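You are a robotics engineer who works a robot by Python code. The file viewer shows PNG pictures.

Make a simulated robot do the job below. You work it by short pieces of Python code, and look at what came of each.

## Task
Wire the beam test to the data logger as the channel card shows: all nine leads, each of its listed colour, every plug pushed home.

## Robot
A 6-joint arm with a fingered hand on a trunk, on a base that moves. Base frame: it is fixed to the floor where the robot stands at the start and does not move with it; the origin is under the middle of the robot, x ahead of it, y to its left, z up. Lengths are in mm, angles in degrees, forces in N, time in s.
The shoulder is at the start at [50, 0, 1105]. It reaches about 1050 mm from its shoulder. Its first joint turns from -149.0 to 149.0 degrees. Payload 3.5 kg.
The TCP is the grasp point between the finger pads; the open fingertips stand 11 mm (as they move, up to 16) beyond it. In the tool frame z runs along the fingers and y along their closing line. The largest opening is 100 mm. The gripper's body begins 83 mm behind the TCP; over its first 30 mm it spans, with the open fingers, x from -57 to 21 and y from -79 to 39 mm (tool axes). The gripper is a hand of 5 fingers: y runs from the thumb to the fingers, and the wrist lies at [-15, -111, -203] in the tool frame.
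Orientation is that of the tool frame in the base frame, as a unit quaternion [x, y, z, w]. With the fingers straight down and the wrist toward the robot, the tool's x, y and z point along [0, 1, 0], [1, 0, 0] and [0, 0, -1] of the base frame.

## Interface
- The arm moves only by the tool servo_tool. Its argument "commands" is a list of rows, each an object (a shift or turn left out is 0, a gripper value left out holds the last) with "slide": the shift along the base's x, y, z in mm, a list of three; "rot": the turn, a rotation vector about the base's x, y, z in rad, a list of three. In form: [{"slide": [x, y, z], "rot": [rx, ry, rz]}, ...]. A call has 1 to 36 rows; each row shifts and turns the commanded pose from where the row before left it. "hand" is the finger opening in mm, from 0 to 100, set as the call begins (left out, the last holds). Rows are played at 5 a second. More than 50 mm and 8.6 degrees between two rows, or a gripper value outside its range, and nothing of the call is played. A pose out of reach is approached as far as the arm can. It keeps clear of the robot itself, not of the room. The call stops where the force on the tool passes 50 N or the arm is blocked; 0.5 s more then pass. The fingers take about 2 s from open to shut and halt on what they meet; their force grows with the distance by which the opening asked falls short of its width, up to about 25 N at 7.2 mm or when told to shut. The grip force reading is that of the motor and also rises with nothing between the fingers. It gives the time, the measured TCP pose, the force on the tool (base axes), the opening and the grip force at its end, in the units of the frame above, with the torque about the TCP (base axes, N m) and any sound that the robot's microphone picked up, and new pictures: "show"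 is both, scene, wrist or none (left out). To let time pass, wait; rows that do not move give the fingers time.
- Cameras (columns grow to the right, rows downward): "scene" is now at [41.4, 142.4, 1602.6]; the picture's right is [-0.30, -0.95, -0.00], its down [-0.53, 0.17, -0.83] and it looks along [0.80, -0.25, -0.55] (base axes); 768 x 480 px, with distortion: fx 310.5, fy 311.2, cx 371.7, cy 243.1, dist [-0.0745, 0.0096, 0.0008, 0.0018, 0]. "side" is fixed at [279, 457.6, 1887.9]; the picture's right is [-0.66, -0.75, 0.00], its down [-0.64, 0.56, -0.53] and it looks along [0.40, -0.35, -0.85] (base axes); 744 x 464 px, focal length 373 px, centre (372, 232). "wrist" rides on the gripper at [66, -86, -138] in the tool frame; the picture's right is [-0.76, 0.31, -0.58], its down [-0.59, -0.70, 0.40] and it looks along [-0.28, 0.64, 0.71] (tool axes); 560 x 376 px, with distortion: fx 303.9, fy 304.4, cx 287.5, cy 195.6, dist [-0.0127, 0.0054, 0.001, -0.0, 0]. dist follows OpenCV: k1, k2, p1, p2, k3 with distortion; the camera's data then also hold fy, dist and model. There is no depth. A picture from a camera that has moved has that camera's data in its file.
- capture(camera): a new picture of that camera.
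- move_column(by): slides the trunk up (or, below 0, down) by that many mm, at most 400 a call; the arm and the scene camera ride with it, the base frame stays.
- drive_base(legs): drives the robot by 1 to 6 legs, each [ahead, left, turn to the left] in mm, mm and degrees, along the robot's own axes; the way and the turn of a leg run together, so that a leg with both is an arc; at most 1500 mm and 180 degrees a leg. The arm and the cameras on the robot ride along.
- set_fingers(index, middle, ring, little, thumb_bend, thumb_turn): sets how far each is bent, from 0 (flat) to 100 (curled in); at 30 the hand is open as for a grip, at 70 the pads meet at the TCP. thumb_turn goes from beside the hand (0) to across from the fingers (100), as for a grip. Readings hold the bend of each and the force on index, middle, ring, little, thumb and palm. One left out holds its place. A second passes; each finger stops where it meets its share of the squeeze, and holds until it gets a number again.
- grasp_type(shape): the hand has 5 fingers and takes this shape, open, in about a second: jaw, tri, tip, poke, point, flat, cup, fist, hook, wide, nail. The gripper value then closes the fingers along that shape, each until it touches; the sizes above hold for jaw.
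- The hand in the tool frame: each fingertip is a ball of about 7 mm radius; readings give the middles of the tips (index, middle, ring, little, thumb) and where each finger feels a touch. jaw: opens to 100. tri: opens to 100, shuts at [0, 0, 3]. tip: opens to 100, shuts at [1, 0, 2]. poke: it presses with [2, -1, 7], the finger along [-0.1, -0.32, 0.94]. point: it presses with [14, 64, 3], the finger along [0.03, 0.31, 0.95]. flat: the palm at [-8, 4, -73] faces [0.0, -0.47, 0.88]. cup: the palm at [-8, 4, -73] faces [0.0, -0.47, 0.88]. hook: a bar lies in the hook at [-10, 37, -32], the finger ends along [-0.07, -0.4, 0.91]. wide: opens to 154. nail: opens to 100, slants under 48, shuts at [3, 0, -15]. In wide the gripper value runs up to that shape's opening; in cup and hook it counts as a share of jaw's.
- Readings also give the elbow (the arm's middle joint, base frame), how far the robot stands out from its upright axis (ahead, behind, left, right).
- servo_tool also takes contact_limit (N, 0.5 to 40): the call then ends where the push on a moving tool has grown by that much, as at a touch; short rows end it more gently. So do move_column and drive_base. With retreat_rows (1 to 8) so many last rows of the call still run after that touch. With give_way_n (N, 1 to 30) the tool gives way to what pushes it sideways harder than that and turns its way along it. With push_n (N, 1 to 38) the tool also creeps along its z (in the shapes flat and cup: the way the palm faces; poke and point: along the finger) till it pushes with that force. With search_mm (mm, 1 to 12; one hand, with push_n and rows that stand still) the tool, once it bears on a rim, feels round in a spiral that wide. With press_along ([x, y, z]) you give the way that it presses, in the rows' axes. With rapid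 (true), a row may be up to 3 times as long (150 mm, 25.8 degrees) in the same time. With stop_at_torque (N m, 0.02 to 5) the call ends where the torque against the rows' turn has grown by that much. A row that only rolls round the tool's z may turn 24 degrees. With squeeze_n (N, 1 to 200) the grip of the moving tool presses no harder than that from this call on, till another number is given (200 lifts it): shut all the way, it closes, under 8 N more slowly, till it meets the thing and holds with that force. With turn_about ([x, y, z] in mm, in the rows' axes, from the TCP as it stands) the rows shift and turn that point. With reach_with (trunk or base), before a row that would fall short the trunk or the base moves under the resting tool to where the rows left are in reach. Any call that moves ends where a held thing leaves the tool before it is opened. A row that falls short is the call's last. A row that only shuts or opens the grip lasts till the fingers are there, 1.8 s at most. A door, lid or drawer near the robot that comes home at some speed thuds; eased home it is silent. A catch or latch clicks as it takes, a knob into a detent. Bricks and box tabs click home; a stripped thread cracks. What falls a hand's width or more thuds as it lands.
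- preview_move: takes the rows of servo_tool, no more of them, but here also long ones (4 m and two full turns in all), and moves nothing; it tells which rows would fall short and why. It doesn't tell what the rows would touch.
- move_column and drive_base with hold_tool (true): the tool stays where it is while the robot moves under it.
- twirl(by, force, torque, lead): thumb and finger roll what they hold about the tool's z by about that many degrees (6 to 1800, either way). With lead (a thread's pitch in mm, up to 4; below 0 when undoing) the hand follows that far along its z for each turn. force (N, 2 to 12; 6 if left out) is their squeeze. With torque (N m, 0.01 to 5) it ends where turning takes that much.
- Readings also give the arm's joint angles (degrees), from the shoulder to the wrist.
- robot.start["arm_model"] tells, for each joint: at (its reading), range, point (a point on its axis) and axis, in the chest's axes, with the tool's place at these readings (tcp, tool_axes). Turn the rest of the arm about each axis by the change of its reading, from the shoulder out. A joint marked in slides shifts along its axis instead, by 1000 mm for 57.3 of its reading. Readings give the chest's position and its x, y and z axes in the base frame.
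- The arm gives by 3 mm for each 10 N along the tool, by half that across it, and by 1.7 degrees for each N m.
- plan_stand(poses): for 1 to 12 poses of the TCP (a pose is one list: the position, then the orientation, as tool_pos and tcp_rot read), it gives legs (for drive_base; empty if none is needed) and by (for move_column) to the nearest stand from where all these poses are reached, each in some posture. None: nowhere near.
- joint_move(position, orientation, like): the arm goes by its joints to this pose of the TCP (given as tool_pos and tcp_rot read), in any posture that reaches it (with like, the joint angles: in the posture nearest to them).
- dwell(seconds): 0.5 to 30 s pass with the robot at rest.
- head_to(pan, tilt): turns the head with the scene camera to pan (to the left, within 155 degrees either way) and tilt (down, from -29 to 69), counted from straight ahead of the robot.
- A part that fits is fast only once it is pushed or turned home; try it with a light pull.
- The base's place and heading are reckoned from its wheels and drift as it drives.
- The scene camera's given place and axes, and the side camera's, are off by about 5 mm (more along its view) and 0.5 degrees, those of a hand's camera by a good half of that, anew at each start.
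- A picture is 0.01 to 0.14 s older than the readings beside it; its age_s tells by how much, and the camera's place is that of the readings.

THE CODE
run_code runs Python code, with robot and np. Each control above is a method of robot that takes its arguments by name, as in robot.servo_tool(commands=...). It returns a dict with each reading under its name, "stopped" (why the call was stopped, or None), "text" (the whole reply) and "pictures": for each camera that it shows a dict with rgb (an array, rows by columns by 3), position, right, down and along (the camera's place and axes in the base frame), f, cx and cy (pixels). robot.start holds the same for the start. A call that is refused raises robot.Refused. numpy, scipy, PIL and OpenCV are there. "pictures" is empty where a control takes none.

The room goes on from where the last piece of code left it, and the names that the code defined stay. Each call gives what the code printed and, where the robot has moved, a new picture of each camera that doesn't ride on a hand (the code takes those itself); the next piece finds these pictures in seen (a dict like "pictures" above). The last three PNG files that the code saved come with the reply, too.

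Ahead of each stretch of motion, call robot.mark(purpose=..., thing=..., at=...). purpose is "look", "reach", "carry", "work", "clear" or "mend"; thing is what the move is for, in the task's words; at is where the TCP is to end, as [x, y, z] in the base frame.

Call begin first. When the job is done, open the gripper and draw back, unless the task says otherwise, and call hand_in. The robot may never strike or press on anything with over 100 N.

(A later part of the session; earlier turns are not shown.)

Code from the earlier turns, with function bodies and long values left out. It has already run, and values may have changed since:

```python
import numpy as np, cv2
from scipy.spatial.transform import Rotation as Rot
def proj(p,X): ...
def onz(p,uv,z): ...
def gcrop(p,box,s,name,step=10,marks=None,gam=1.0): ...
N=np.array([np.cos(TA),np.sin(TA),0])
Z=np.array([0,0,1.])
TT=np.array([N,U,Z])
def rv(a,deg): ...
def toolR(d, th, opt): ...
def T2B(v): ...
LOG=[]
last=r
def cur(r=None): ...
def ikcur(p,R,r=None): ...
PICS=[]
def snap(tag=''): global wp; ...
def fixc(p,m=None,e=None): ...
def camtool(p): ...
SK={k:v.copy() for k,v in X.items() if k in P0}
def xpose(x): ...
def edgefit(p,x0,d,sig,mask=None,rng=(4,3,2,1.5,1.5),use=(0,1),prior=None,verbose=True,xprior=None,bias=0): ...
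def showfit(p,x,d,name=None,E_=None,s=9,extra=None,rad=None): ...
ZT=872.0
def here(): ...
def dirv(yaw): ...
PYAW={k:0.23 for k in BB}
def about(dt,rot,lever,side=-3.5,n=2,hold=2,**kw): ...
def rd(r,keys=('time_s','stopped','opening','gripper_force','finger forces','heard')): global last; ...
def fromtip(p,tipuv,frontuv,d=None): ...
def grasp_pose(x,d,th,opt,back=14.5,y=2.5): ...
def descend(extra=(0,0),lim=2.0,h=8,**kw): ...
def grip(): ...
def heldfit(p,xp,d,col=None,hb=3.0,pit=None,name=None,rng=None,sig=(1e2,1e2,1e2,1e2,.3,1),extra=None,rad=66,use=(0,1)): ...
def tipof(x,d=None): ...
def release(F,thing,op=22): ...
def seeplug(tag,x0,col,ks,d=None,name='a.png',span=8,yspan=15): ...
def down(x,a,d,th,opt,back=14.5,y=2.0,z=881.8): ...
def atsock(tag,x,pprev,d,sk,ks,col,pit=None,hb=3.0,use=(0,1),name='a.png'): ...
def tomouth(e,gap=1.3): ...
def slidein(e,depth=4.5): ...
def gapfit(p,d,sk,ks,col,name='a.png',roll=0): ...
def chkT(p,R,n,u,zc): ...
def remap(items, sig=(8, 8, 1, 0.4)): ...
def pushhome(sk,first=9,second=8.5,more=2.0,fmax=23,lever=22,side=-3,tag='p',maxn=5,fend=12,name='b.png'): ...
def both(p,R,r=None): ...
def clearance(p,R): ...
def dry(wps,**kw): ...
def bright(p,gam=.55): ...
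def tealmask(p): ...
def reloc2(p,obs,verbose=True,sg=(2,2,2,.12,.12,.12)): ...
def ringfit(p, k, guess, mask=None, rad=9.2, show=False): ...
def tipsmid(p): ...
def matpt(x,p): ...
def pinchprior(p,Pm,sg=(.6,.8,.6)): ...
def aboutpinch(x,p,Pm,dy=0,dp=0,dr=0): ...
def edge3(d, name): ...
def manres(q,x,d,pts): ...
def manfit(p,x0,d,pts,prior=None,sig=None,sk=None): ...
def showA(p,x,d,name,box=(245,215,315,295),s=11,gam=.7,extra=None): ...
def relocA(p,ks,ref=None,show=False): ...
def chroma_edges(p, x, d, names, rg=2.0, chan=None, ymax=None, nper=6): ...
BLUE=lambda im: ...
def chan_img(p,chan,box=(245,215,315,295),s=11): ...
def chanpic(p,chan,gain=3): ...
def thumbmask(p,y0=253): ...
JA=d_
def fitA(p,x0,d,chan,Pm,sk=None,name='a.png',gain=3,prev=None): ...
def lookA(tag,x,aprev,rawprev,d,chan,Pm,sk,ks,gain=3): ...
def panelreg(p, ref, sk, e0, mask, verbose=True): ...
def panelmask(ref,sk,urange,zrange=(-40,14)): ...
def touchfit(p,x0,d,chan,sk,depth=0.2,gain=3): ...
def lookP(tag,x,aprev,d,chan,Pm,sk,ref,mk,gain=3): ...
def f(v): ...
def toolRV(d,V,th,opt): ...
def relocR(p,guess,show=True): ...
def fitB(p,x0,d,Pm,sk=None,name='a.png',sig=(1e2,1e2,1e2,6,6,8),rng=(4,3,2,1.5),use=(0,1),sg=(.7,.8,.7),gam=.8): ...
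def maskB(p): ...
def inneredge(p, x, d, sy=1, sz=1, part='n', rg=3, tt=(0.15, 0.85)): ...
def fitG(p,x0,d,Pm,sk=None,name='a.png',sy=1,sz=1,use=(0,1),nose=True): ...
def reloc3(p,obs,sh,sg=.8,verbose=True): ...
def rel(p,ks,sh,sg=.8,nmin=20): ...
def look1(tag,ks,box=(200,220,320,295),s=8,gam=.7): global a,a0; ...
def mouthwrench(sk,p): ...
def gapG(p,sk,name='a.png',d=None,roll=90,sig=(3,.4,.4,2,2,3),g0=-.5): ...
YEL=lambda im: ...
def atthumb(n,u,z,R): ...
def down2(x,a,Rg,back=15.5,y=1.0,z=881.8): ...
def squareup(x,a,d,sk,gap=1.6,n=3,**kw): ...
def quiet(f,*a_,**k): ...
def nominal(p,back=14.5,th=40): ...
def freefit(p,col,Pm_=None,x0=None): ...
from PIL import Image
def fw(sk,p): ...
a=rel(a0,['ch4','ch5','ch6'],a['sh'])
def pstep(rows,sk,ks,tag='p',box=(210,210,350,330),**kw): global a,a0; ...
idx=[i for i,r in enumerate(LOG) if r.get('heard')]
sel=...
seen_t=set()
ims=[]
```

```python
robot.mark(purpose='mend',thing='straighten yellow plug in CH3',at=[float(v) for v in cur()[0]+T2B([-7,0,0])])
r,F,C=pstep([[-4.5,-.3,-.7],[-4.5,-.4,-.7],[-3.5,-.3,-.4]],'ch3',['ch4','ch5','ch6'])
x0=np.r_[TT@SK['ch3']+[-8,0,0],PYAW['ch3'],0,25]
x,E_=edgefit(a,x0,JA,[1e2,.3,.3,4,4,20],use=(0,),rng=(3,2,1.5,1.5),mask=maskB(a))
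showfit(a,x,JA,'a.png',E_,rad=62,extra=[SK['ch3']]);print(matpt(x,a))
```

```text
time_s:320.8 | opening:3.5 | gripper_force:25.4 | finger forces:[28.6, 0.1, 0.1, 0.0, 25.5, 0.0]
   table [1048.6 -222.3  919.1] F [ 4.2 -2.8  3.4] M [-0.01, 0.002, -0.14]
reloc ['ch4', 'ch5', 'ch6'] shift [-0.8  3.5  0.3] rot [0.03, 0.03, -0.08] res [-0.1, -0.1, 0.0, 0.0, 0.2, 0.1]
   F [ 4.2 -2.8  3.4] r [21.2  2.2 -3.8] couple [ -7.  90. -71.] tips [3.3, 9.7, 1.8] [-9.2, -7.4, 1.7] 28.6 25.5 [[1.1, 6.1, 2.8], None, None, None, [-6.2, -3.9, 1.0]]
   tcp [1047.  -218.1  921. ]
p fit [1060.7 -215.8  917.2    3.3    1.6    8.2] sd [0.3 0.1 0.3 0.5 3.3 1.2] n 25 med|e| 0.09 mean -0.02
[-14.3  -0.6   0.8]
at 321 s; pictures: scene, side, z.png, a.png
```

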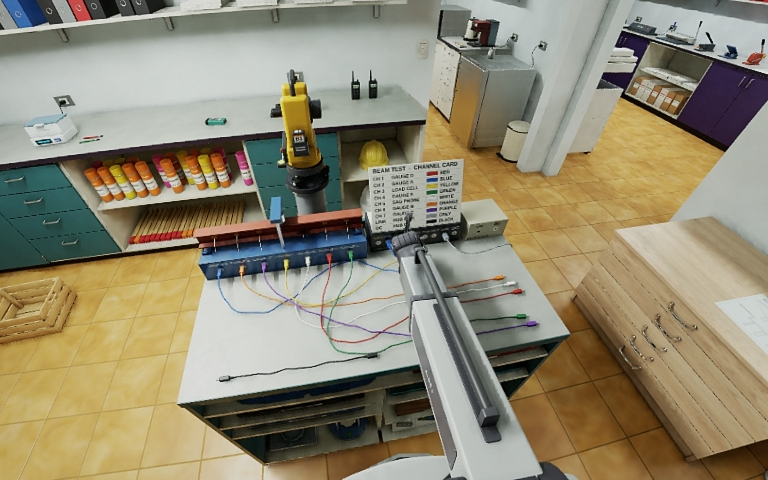

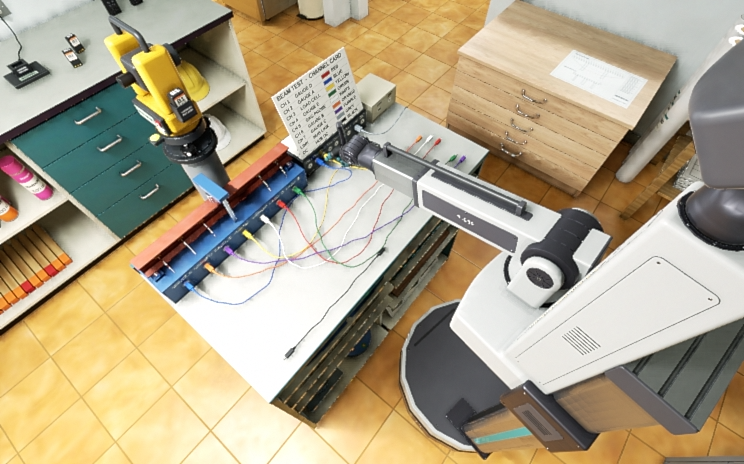

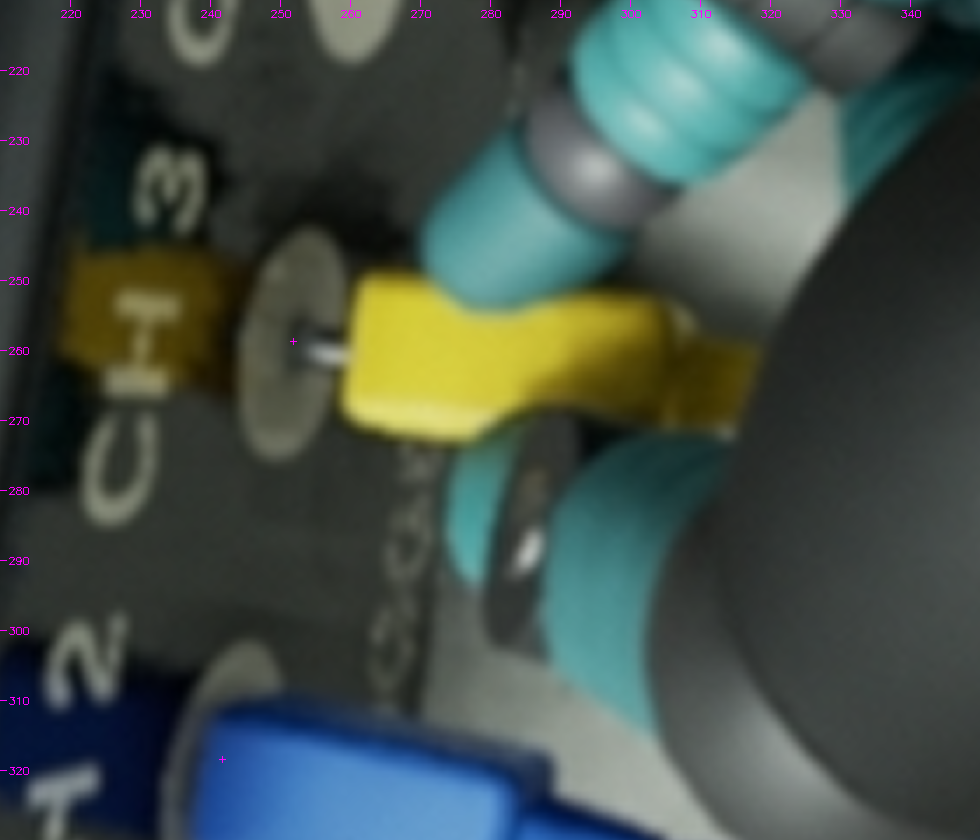

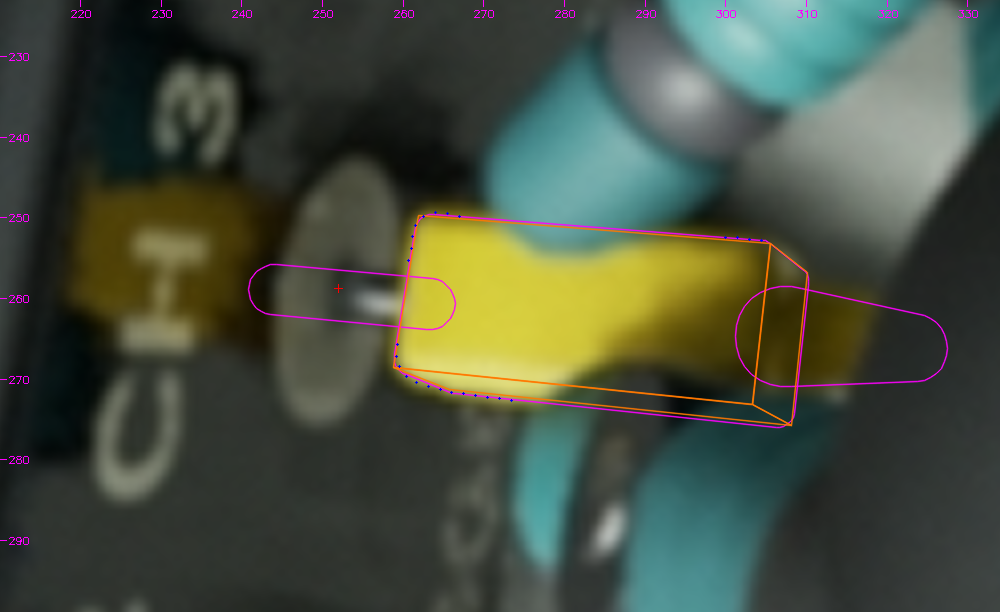

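```python
tp,tR=camtool(a);print(TT@tp,np.round(TT@tR,2))
Rn=rv(dirv(PYAW['ch3']),32)@toolR(dirv(PYAW['ch3']),50,'B')
ti=np.array([1.5,8.3,2.3])   # index tip centre at hand=2
rear=T2B([1060.7-26.8,-215.6,917.0])
pfin=rear-N*8.0+Rn[:,1]*1.8-Rn@ti
pmid=rear-N*8.5-Rn@np.array([0,1.5,3.])
print(TT@pfin,TT@pmid,clearance(pfin,Rn))
unl=T2B([-1.8,.5,-.6])   # where the tool springs to when the load is gone
dd=pmid-(tp+unl);w_=Rot.from_matrix(Rn@tR.T).as_rotvec()
rows=[{'slide':[float(v) for v in T2B([1,0,0])]},{'slide':[0,0,0]}]+[{'slide':[float(v) for v in (dd-T2B([1,0,0]))*i],'rot':[float(v) for v in w_*i]} for i in(.3,.45,.25)]
robot.mark(purpose='mend',thing='push yellow plug from behind at CH3',at=[float(v) for v in pfin])
r=robot.servo_tool(commands=rows,hand=20);rd(r);print(here(),TT@np.array(r['force']),r['fingertips'][0],r['fingertips'][4])
a0=snap('y_b2');a=rel(a0,['ch4','ch5','ch6'],a['sh']);tp,tR=camtool(a);print(TT@tp)
x0=np.r_[TT@SK['ch3']+[-7.5,0,0],PYAW['ch3'],0,10]
x,E_=edgefit(a,x0,JA,[1e2,.3,.3,4,2.5,25],use=(0,),rng=(3,2,1.5,1.5))
showfit(a,x,JA,'a.png',E_,rad=62,extra=[SK['ch3']])
o,R=xpose(x);print('rear',TT@(o-R[:,0]*JA['L']),'closed index at',TT@(tp+tR@ti))
```

```text
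[1047.  -218.1  921. ] [[ 0.6 -0.   0.8]
 [-0.4 -0.8  0.3]
 [ 0.7 -0.5 -0.5]]
[1023.2 -210.2  920.7] [1023.1 -215.3  919.4] (33.0, 'log', 0)
time_s:322.6 | opening:19.4 | gripper_force:0.0 | finger forces:[0.1, 0.0, 0.0, 0.0, 0.0, 0.1]
[1024.4 -220.   918.1] [-0.1 -0.1 -0.1] [0.0, 16.5, 4.1] [0.1, -17.9, 2.4]
reloc ['ch4', 'ch5', 'ch6'] shift [-0.1  3.2  0.7] rot [0.02, -0.04, -0.04] res [-0.1, -0.0, -0.0, -0.0, 0.1, 0.0]
[1022.9 -215.2  918.5]
y_b2 fit [1060.9 -215.7  917.1    1.5   -1.8   22. ] sd [0.3 0.1 0.3 0.3 1.5 1. ] n 61 med|e| 0.14 mean 0.01
rear [1034.1 -216.4  918. ] closed index at [1025.6 -222.   913.8]
at 323 s; pictures: scene, side, a.png
```

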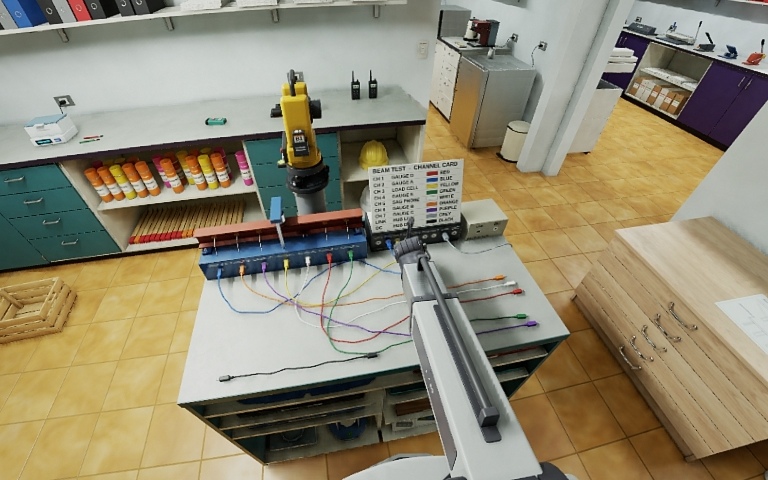

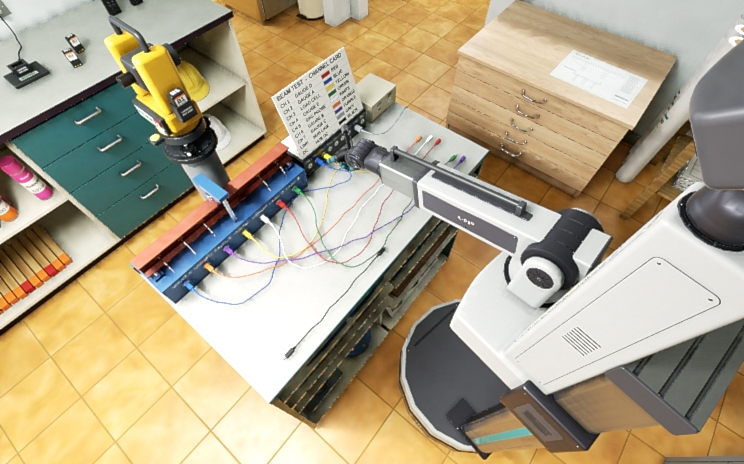

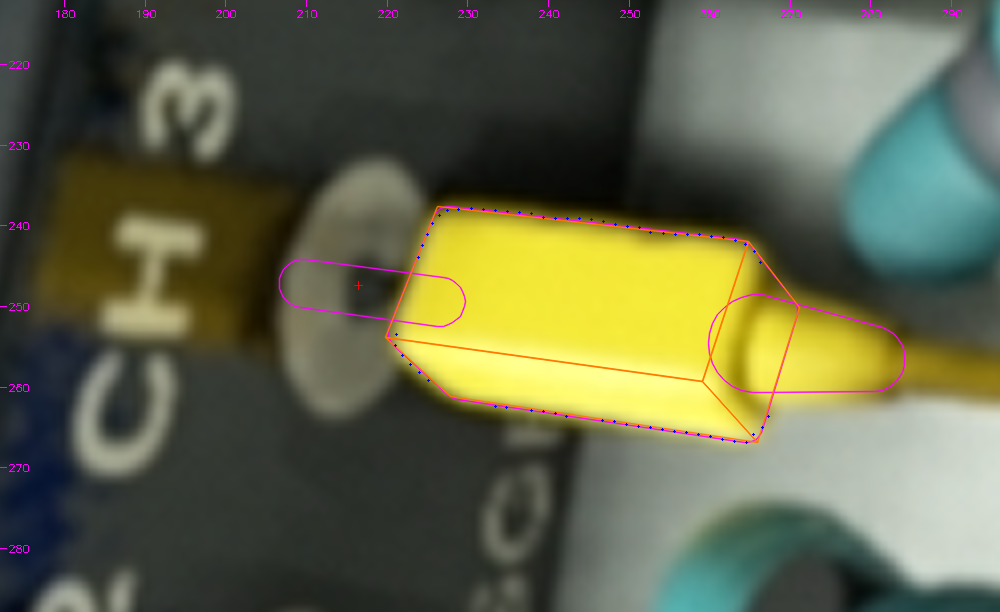

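```python
r,F,C=pstep([[0,2.3,1.4],[.3,2.3,1.4],[0,0,0]],'ch3',['ch4','ch5','ch6'],box=(190,200,330,320),hand=2,squeeze_n=25)
tp,tR=camtool(a)
for i in (0,4): print(TT@(tp+tR@np.array(last['fingertips'][i])))
```

```text
time_s:323.8 | opening:10.3 | gripper_force:16.5 | finger forces:[0.6, 0.0, 0.1, 0.1, 0.0, 0.0]
   table [1023.7 -214.3  920.7] F [-0.7 -0.9  0.7] M [-0.008, 0.012, 0.02]
reloc ['ch4', 'ch5', 'ch6'] shift [-0.3  3.  -0.2] rot [0.04, 0.04, -0.05] res [-0.1, -0.1, 0.0, 0.0, 0.1, 0.1]
   F [-0.7 -0.9  0.7] r [45.4 -4.9 -3.9] couple [-1. 41. 64.] tips [0.6, 12.6, 2.5] [0.4, -7.5, 2.2] 0.6 0.0 [[1.4, 7.2, 4.5], None, None, None, None]
   tcp [1022.8 -211.   921.1]
[1025.1 -221.   913.4]
[1024.8 -204.1  924.2]
at 324 s; pictures: scene, side, z.png
```

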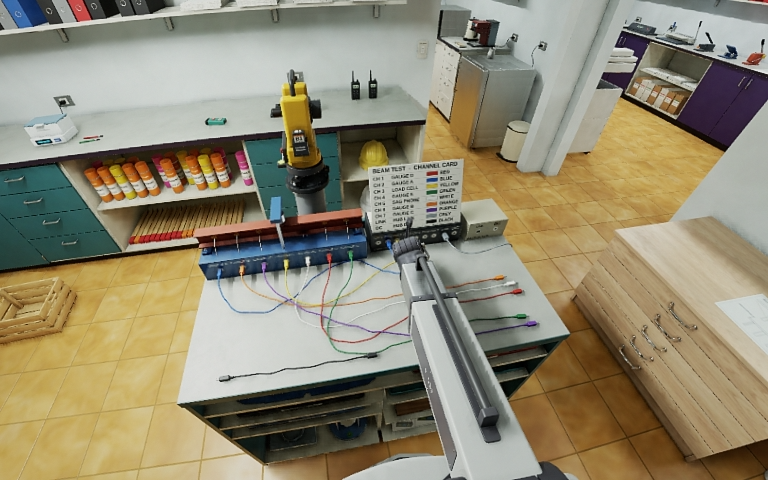

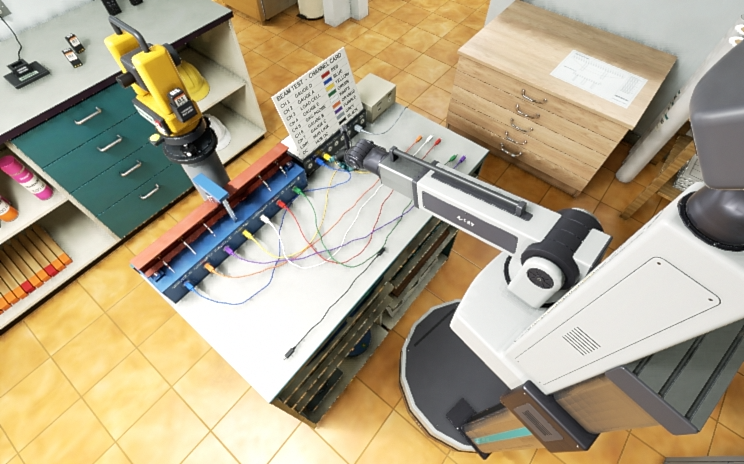

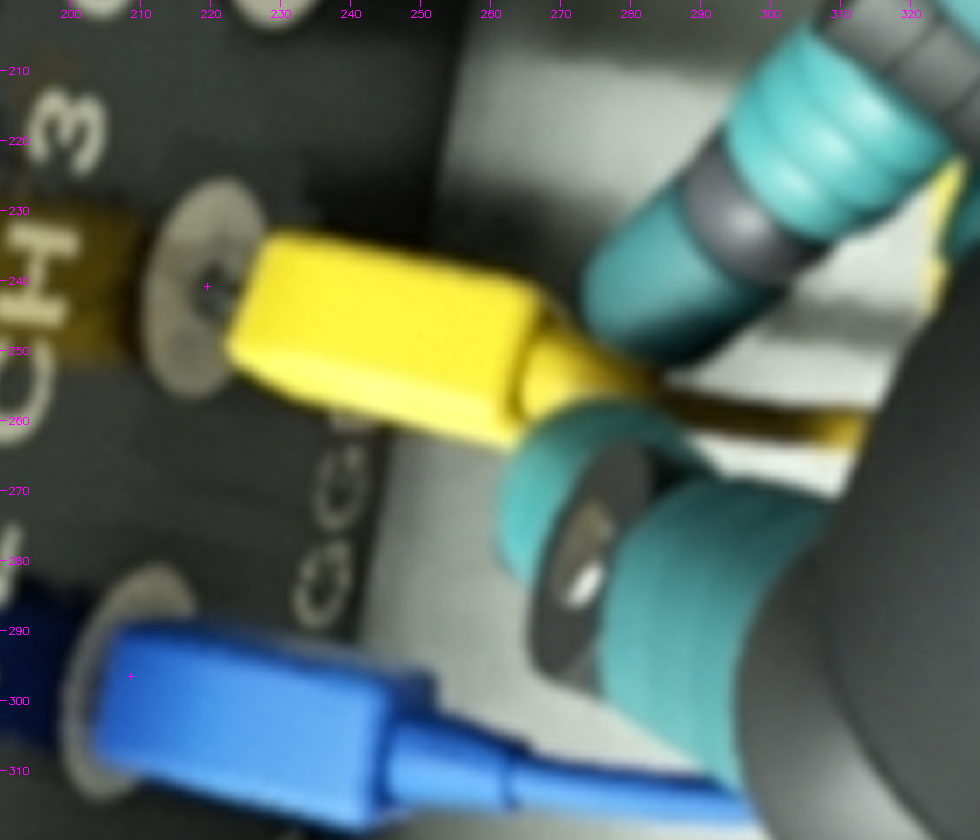

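```python
r,F,C=pstep([[.5,-2.8,-1.7],[1.5,-2.2,-1.2],[2.5,0,0]],'ch3',['ch4','ch5','ch6'],box=(200,200,340,320))
tp,tR=camtool(a)
for i in (0,4): print(TT@(tp+tR@np.array(last['fingertips'][i])), None if not last.get('touch') or last['touch'][i] is None else TT@(tp+tR@np.array(last['touch'][i])))
```

```text
time_s:325.8 | opening:5.4 | gripper_force:0.1 | finger forces:[0.6, 0.0, 0.1, 0.0, 0.7, 0.0]
   table [1025.8 -218.5  919.2] F [-1.7 -0.1  0.1] M [-0.006, 0.021, -0.01]
reloc ['ch4', 'ch5', 'ch6'] shift [-0.3  2.9  1. ] rot [0.01, -0.03, -0.09] res [-0.2, 0.1, 0.0, 0.0, 0.2, -0.1]
   F [-1.7 -0.1  0.1] r [41.9 -0.7 -1.6] couple [-6. 23. -5.] tips [1.0, 10.6, 2.2] [-0.6, -8.2, 2.9] 0.6 0.7 [[3.2, 6.3, 7.4], None, None, None, [4.4, -6.5, 7.7]]
   tcp [1026.3 -215.2  918.7]
[1028.6 -223.9  912.5] [1034.1 -219.4  913.4]
[1028.2 -207.1  921.1] [1035.1 -208.9  920.8]
at 326 s; pictures: scene, side, z.png
```

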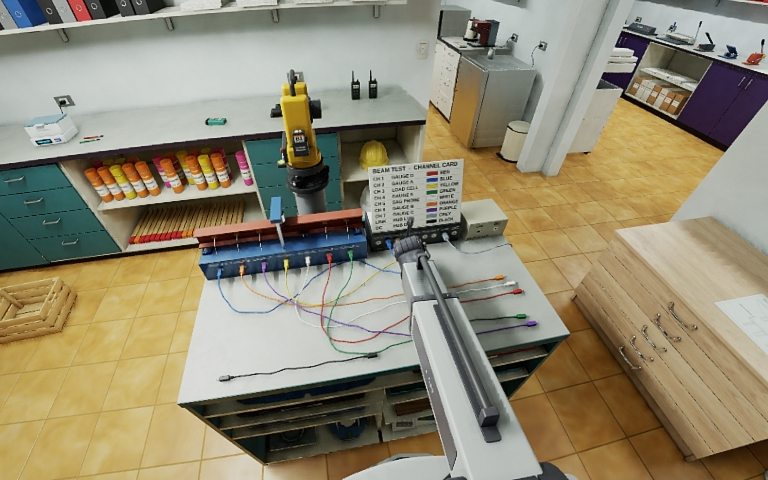

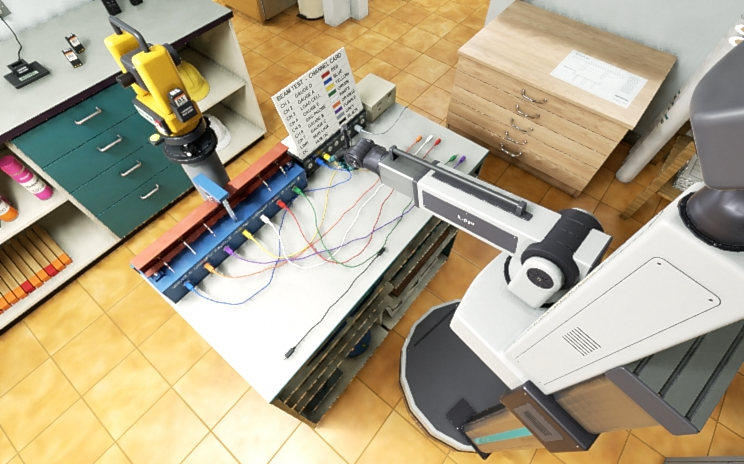

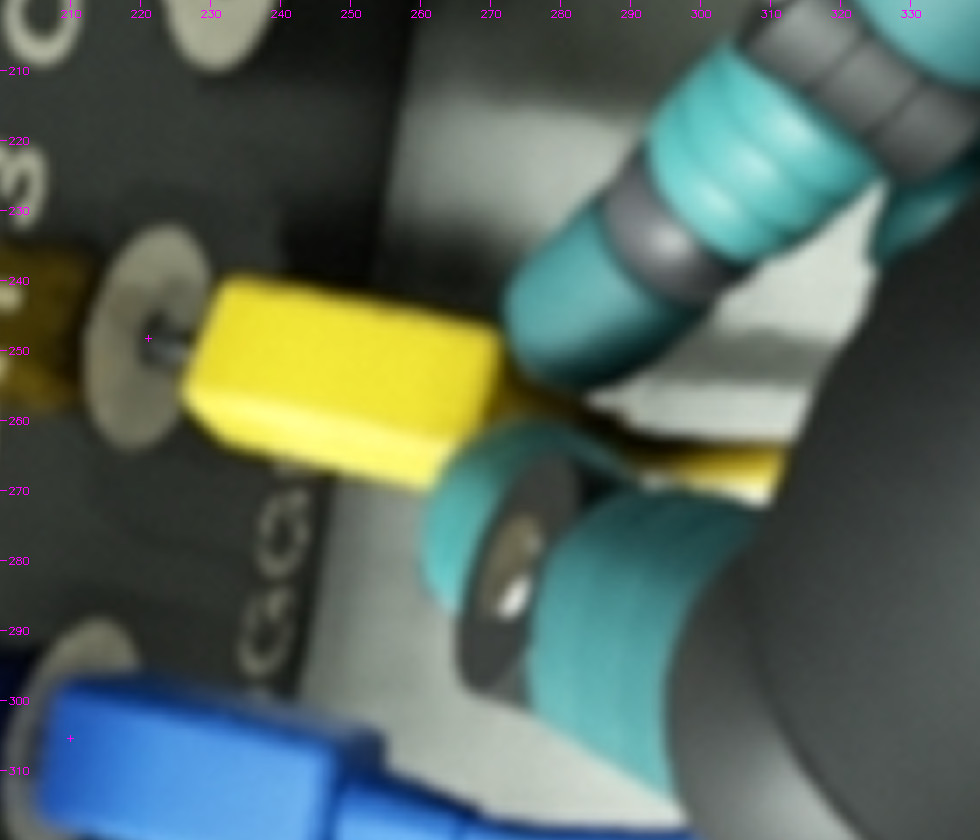

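```python
robot.mark(purpose='work',thing='push yellow plug home in CH3',at=[float(v) for v in cur()[0]+T2B([9,0,0])])
def showtips():
    tp,tR=camtool(a)
    for i in (0,4): print('   ',TT@(tp+tR@np.array(last['fingertips'][i])), None if not last.get('touch') or last['touch'][i] is None else TT@(tp+tR@np.array(last['touch'][i])))
r,F,C=pstep([[0,-.4,0],[1,-.2,0],[2,0,0],[2,0,0]],'ch3',['ch4','ch5','ch6'],box=(200,200,340,320),hand=0,squeeze_n=25);showtips()
```

```text
time_s:331.9 | opening:0.2 | gripper_force:0.1 | finger forces:[11.2, 0.0, 0.0, 0.0, 5.4, 0.0]
   table [1027.5 -221.5  919.2] F [-13.4  -1.8   1.5] M [-0.012, 0.043, 0.04]
reloc ['ch4', 'ch5', 'ch6'] shift [0.  3.6 1.2] rot [0.05, -0.01, -0.0] res [-0.1, 0.0, 0.0, 0.0, 0.1, -0.0]
   F [-13.4  -1.8   1.5] r [41.   1.1 -2.5] couple [-9. 70. 98.] tips [2.7, 2.4, 0.8] [-1.1, -9.8, 3.1] 11.2 5.4 [[3.8, 2.9, 6.5], None, None, None, [1.3, -7.0, 6.9]]
   tcp [1027.2 -217.   919.7]
    [1029.6 -219.9  919.7] [1034.6 -218.8  917.1]
    [1029.  -207.2  922.6] [1033.4 -209.3  920.5]
at 332 s; pictures: scene, side, z.png
```

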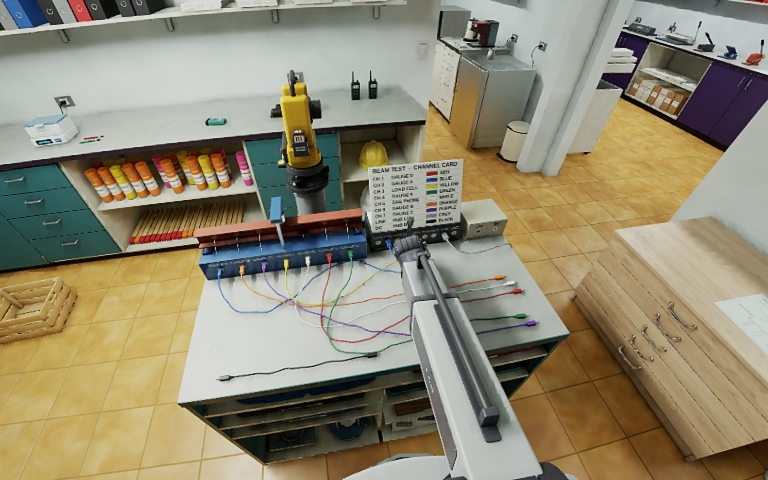

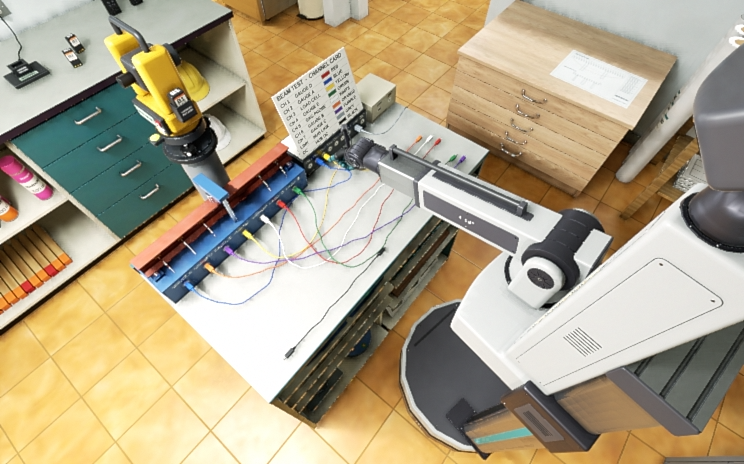

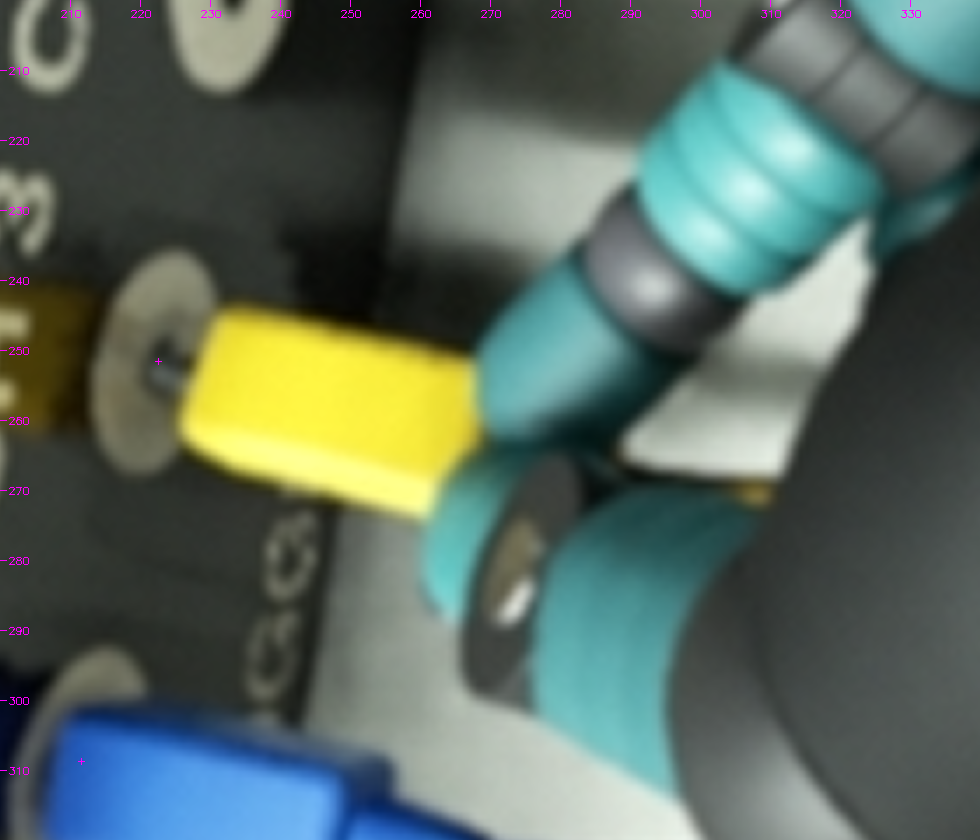

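```python
r,F,C=pstep([[.8,-.5,.6],[1.8,-.2,.4]],'ch3',['ch4','ch5','ch6'],box=(200,200,340,320));showtips()
```

```text
time_s:332.6 | opening:15.2 | gripper_force:0.0 | finger forces:[11.7, 0.0, 0.1, 0.0, 5.5, 0.1]
   table [1029.6 -221.7  920.2] F [-13.2  -1.7   0.7] M [0.019, 0.047, -0.03]
reloc ['ch4', 'ch5', 'ch6'] shift [-0.5  3.   1.7] rot [-0.01, 0.01, -0.1] res [-0.2, 0.0, 0.0, -0.0, 0.2, -0.0]
   F [-13.2  -1.7   0.7] r [38.5  1.6 -3. ] couple [23. 35. 15.] tips [2.7, 2.4, 0.8] [-0.3, -9.3, 2.9] 11.7 5.5 [[4.2, 3.5, 6.2], None, None, None, [0.8, -7.2, 6.5]]
   tcp [1029.8 -217.5  920.1]
    [1032.2 -220.4  920.2] [1037.2 -220.1  917.6]
    [1031.9 -208.6  923.3] [1035.4 -209.6  921. ]
at 333 s; pictures: scene, side, z.png
```

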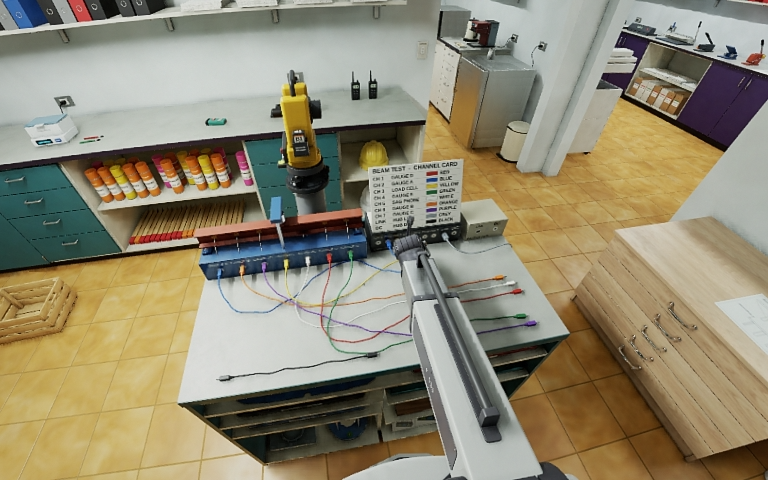

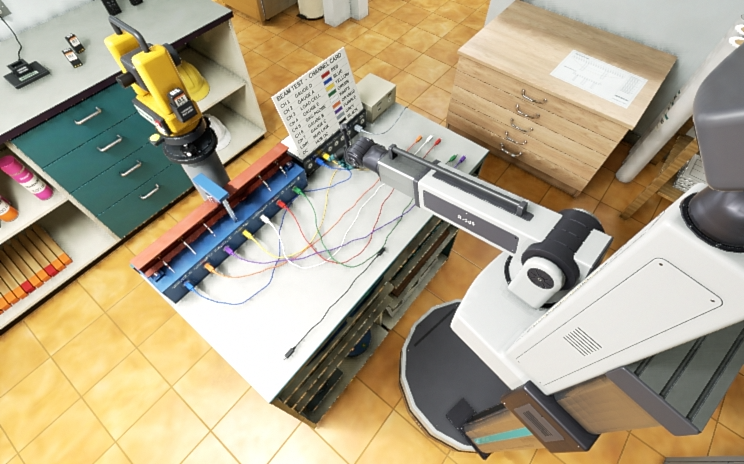

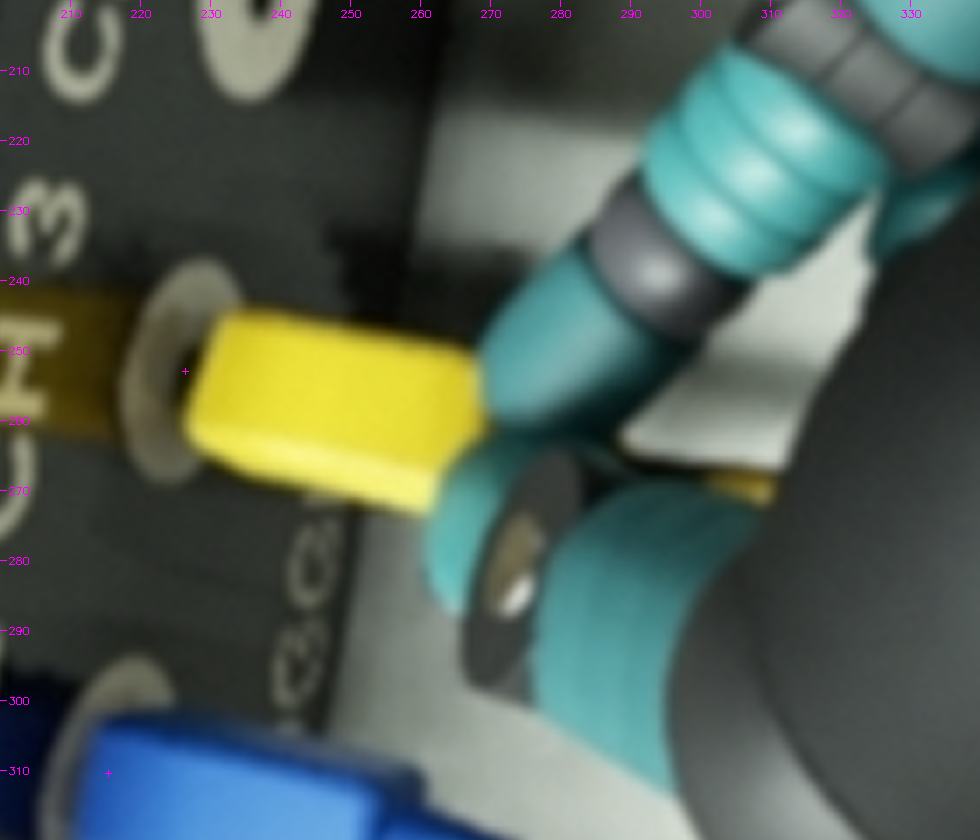

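```python
r,F,C=pstep([[2.5,0,.3],[2.5,0,.2],[1,0,0]],'ch3',['ch4','ch5','ch6'],box=(200,200,340,320));showtips()
```

```text
time_s:333.6 | opening:1.4 | gripper_force:0.0 | finger forces:[15.4, 0.0, 0.0, 0.0, 8.7, 0.0] | heard:snap
   table [1035.5 -222.9  920. ] F [-20.3  -4.4   1.8] M [-0.004, 0.031, -0.02]
reloc ['ch4', 'ch5', 'ch6'] shift [-0.2  3.1  1.9] rot [0.06, -0.01, -0.08] res [-0.3, -0.1, 0.0, 0.0, 0.2, 0.0]
   F [-20.3  -4.4   1.8] r [34.4  2.4 -3.8] couple [ 8. 16. 82.] tips [2.7, 2.4, 0.8] [-0.8, -8.6, 3.6] 15.4 8.7 [[4.1, 3.3, 6.0], None, None, None, [0.9, -6.8, 7.3]]
   tcp [1033.9 -218.3  921. ]
    [1036.2 -221.1  921. ] [1041.1 -220.7  918.6]
    [1036.2 -209.4  923.1] [1040.1 -210.4  921.2]
at 334 s; pictures: scene, side, z.png
```

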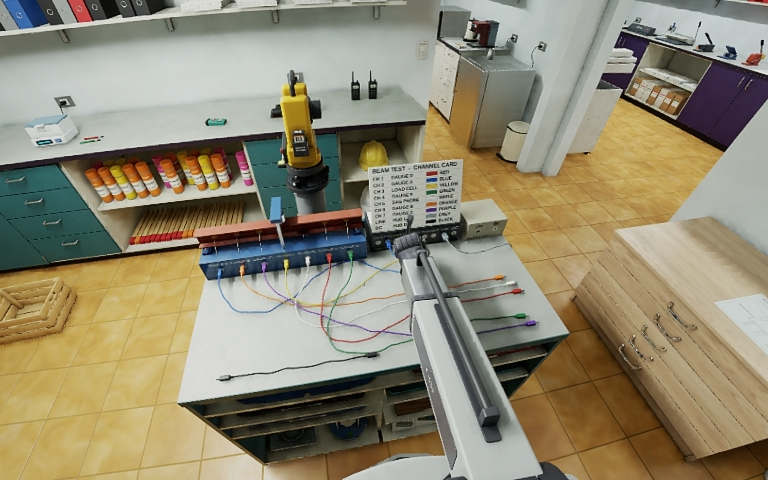

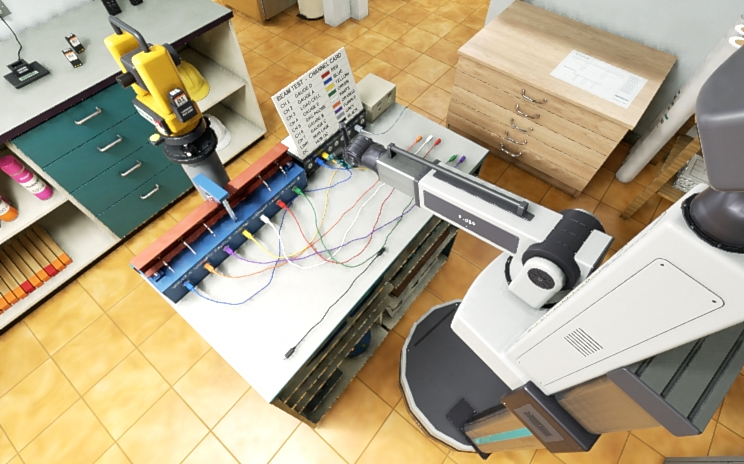

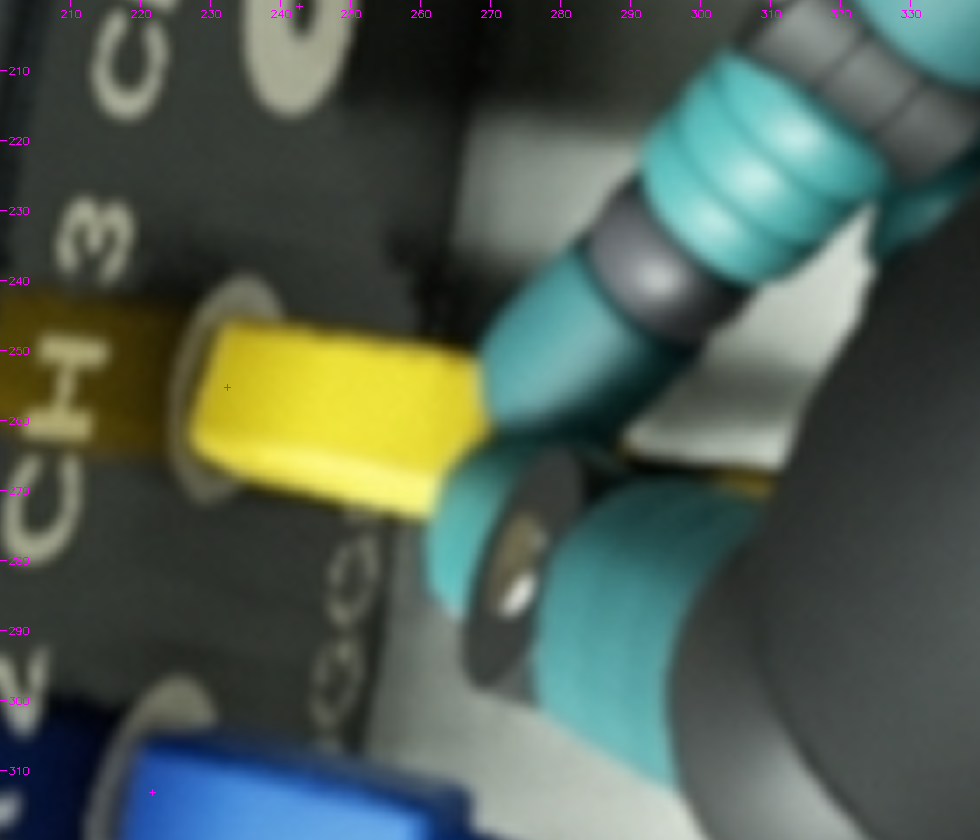

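```python
sc=robot.capture(camera='scene')['pictures']['scene'];sd=robot.capture(camera='side')['pictures']['side']
gcrop(sc,(300,210,590,380),4,'sc.png',step=20);gcrop(sd,(290,100,500,270),5,'sd.png',step=20);
```

```text
(p, m=None, e=None)
at 334 s; pictures: sc.png, sd.png
```

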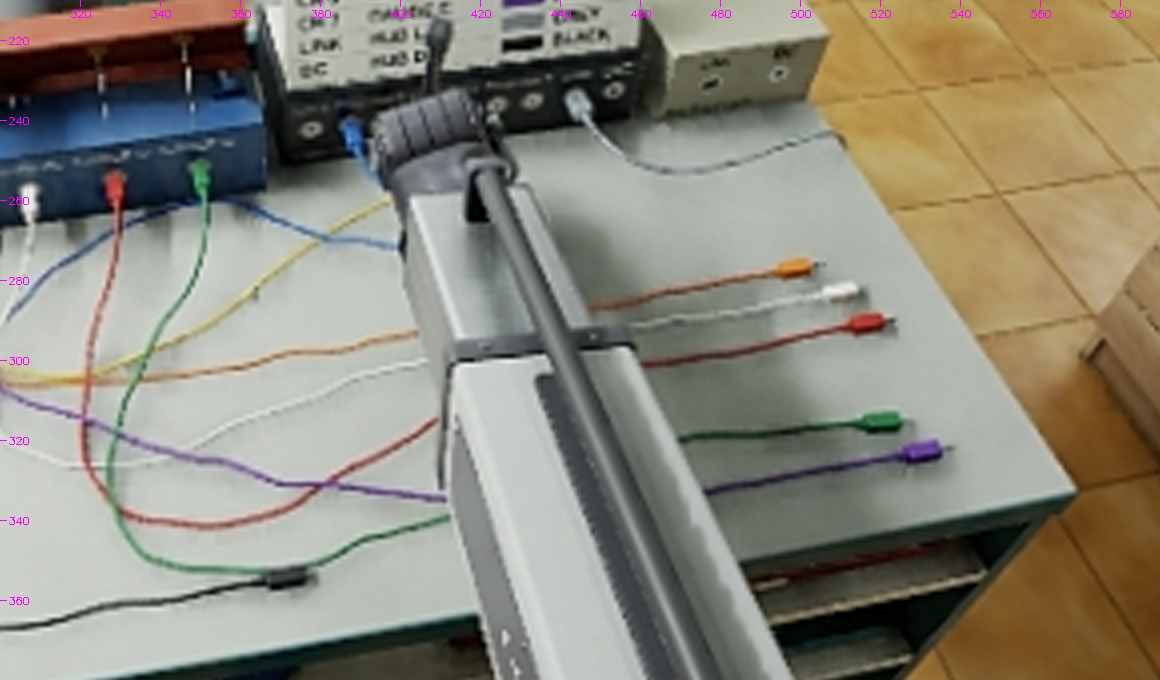

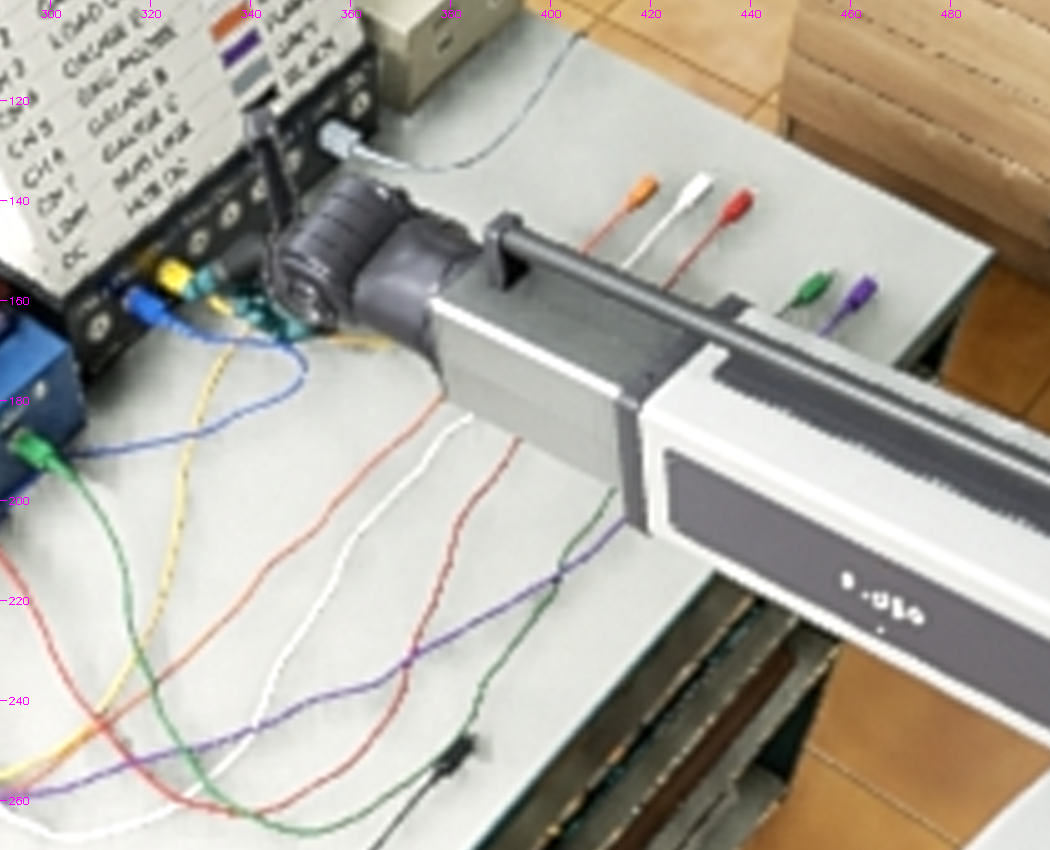

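```python
def scn(uv,z=ZT+5.7,p=None): return TT@onz(p or sc,uv,z)
for nm,(t_,f_,b_) in dict(orange=((506.5,276.3),(503,276.7),(494,277.7)),white=((518,281.5),(514.5,282.3),(506,283.5)),red=((524.5,290),(521,290.3),(512.5,291)),green=((529,315),(525,315.2),(515.5,315.5)),purple=((538.5,322),(535,322.5),(526,323.5))).items():
    f=scn(f_);b=scn(b_);print(nm,np.round((f+b)/2,1),round(np.degrees(np.arctan2(*(f-b)[1::-1])),1))
print('ch7',scn((432.8,235.2),917.2),'dc',scn((453.3,232.5),917.2),'hlink',scn((477.5,230.5),917.2),'hdc',scn((494.7,228.2),917.2))
# wrist view of this moment
q=fixc(a)
Image.fromarray(a['rgb']).resize((1120,752),Image.LANCZOS).save('w.png')
```

```text
orange [ 864.5 -516.   877.7] -93.6
white [ 834.5 -543.6  877.7] -92.0
red [ 801.1 -549.1  877.7] -96.0
green [ 714.1 -512.9  877.7] -99.8
purple [ 683.4 -530.1  877.7] -95.2
ch7 [1062.7 -345.1  917.2] dc [1062.3 -423.6  917.2] hlink [1055.8 -516.2  917.2] hdc [1055.6 -585.7  917.2]
at 334 s; pictures: w.png
```

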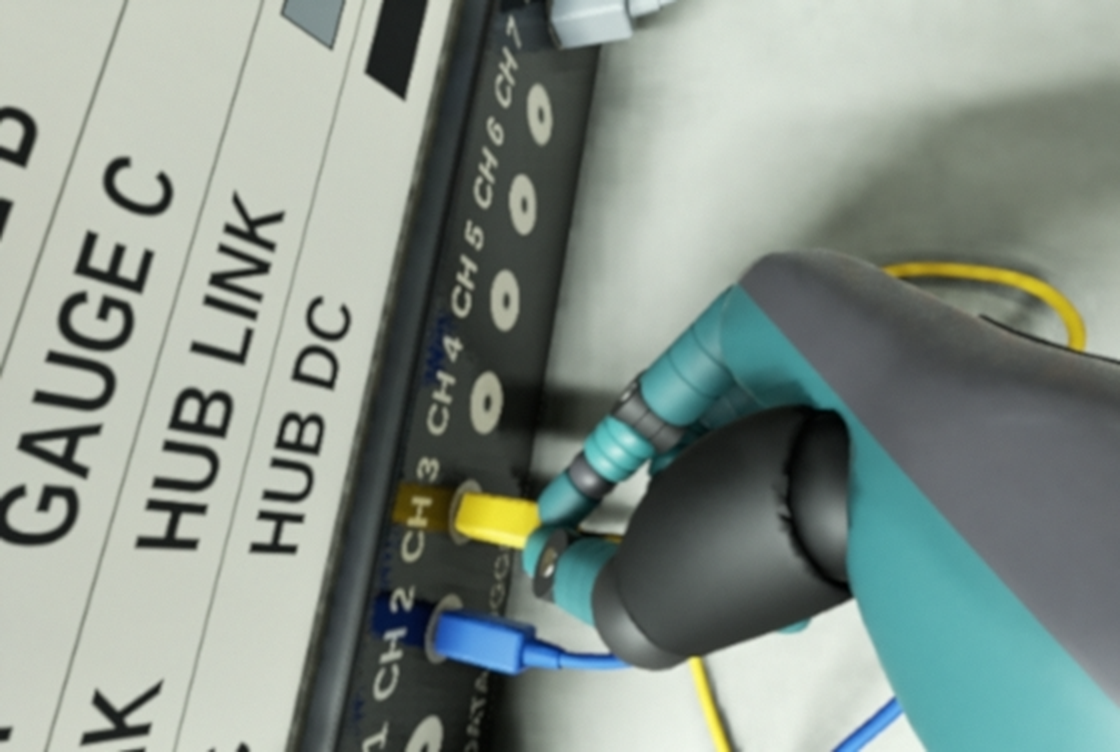

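```python
PL=dict(orange=(868.7,-522.5,-93.6),white=(838.7,-550,-92),red=(805,-555.6,-96),green=(718,-519.4,-99.8),purple=(687.6,-536.6,-95.2))
for nm,(n_,u_,y_) in PL.items():
    out=[]
    for th in (36,40,44):
        for yaw in (-85,-90,-95):
            m=ikcur(T2B([n_,u_,882]),toolR(dirv(yaw),th,'B'));out.append((th,yaw,int(m[0]),int(m[1][4]),int(m[1][5]),int(m[1][6])))
    print(nm,out)
for r in LOG:
    if 275<r['time_s']<289: print(round(r['time_s'],1),np.round(TT@np.array(r['tool_pos']),1),r['fingertips'][0],r['fingertips'][4],r['finger forces'][0],r['joint angles'][4:])
```

```text
orange [(36, -85, 3, -43, -101, 168), (36, -90, 0, -41, -104, 172), (36, -95, -3, -39, -107, 175), (40, -85, 0, -46, -100, 171), (40, -90, -2, -44, -104, 174), (40, -95, -6, -42, -107, 178), (44, -85, -2, -49, -100, 174), (44, -90, -5, -47, -104, 177), (44, -95, -7, -45, -107, -179)]
white [(36, -85, 4, -44, -99, 167), (36, -90, 1, -42, -102, 170), (36, -95, -1, -40, -105, 173), (40, -85, 1, -47, -98, 170), (40, -90, -1, -45, -102, 173), (40, -95, -4, -43, -105, 176), (44, -85, -1, -50, -98, 173), (44, -90, -3, -48, -101, 175), (44, -95, -6, -46, -105, 178)]
red [(36, -85, 5, -44, -97, 166), (36, -90, 2, -43, -101, 169), (36, -95, 0, -41, -104, 172), (40, -85, 2, -47, -97, 169), (40, -90, 0, -46, -100, 172), (40, -95, -3, -44, -104, 175), (44, -85, 0, -50, -96, 172), (44, -90, -3, -48, -100, 175), (44, -95, -6, -47, -103, 178)]
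green [(36, -85, 4, -44, -96, 167), (36, -90, 1, -43, -99, 170), (36, -95, -1, -41, -102, 173), (40, -85, 0, -47, -95, 171), (40, -90, -2, -45, -99, 174), (40, -95, -4, -44, -102, 176), (44, -85, -2, -50, -95, 174), (44, -90, -5, -48, -98, 177), (44, -95, -7, -46, -102, 179)]
purple [(36, -85, 5, -45, -93, 166), (36, -90, 2, -44, -97, 169), (36, -95, 0, -42, -100, 172), (40, -85, 2, -48, -93, 169), (40, -90, 0, -46, -96, 172), (40, -95, -3, -45, -100, 175), (44, -85, -1, -51, -92, 173), (44, -90, -4, -49, -96, 176), (44, -95, -6, -47, -100, 178)]
277.5 [ 992.3 -627.7  893.7] [1.1, 15.4, 2.9] [-0.6, -15.1, 2.8] 0.1 [-54.1, -70.2, 144.7]
280.3 [ 954.9 -590.2  895.4] [1.1, 15.4, 2.9] [-0.6, -15.1, 2.8] 0.0 [-50.4, -92.9, 161.9]
282.8 [ 957.4 -595.5  882.2] [1.1, 15.4, 2.9] [-0.6, -15.1, 2.8] 0.1 [-50.4, -92.2, 162.4]
284.7 [ 957.1 -595.6  882.3] [3.0, 10.8, 3.1] [0.0, -11.4, 2.8] 12.4 [-50.4, -92.2, 162.4]
288.2 [1029.4 -216.1  921.4] [0.4, 10.6, 3.5] [-2.2, -11.3, 2.7] 6.4 [-50.4, -54.3, 129.1]
at 334 s; pictures: none, as the robot has not moved
```

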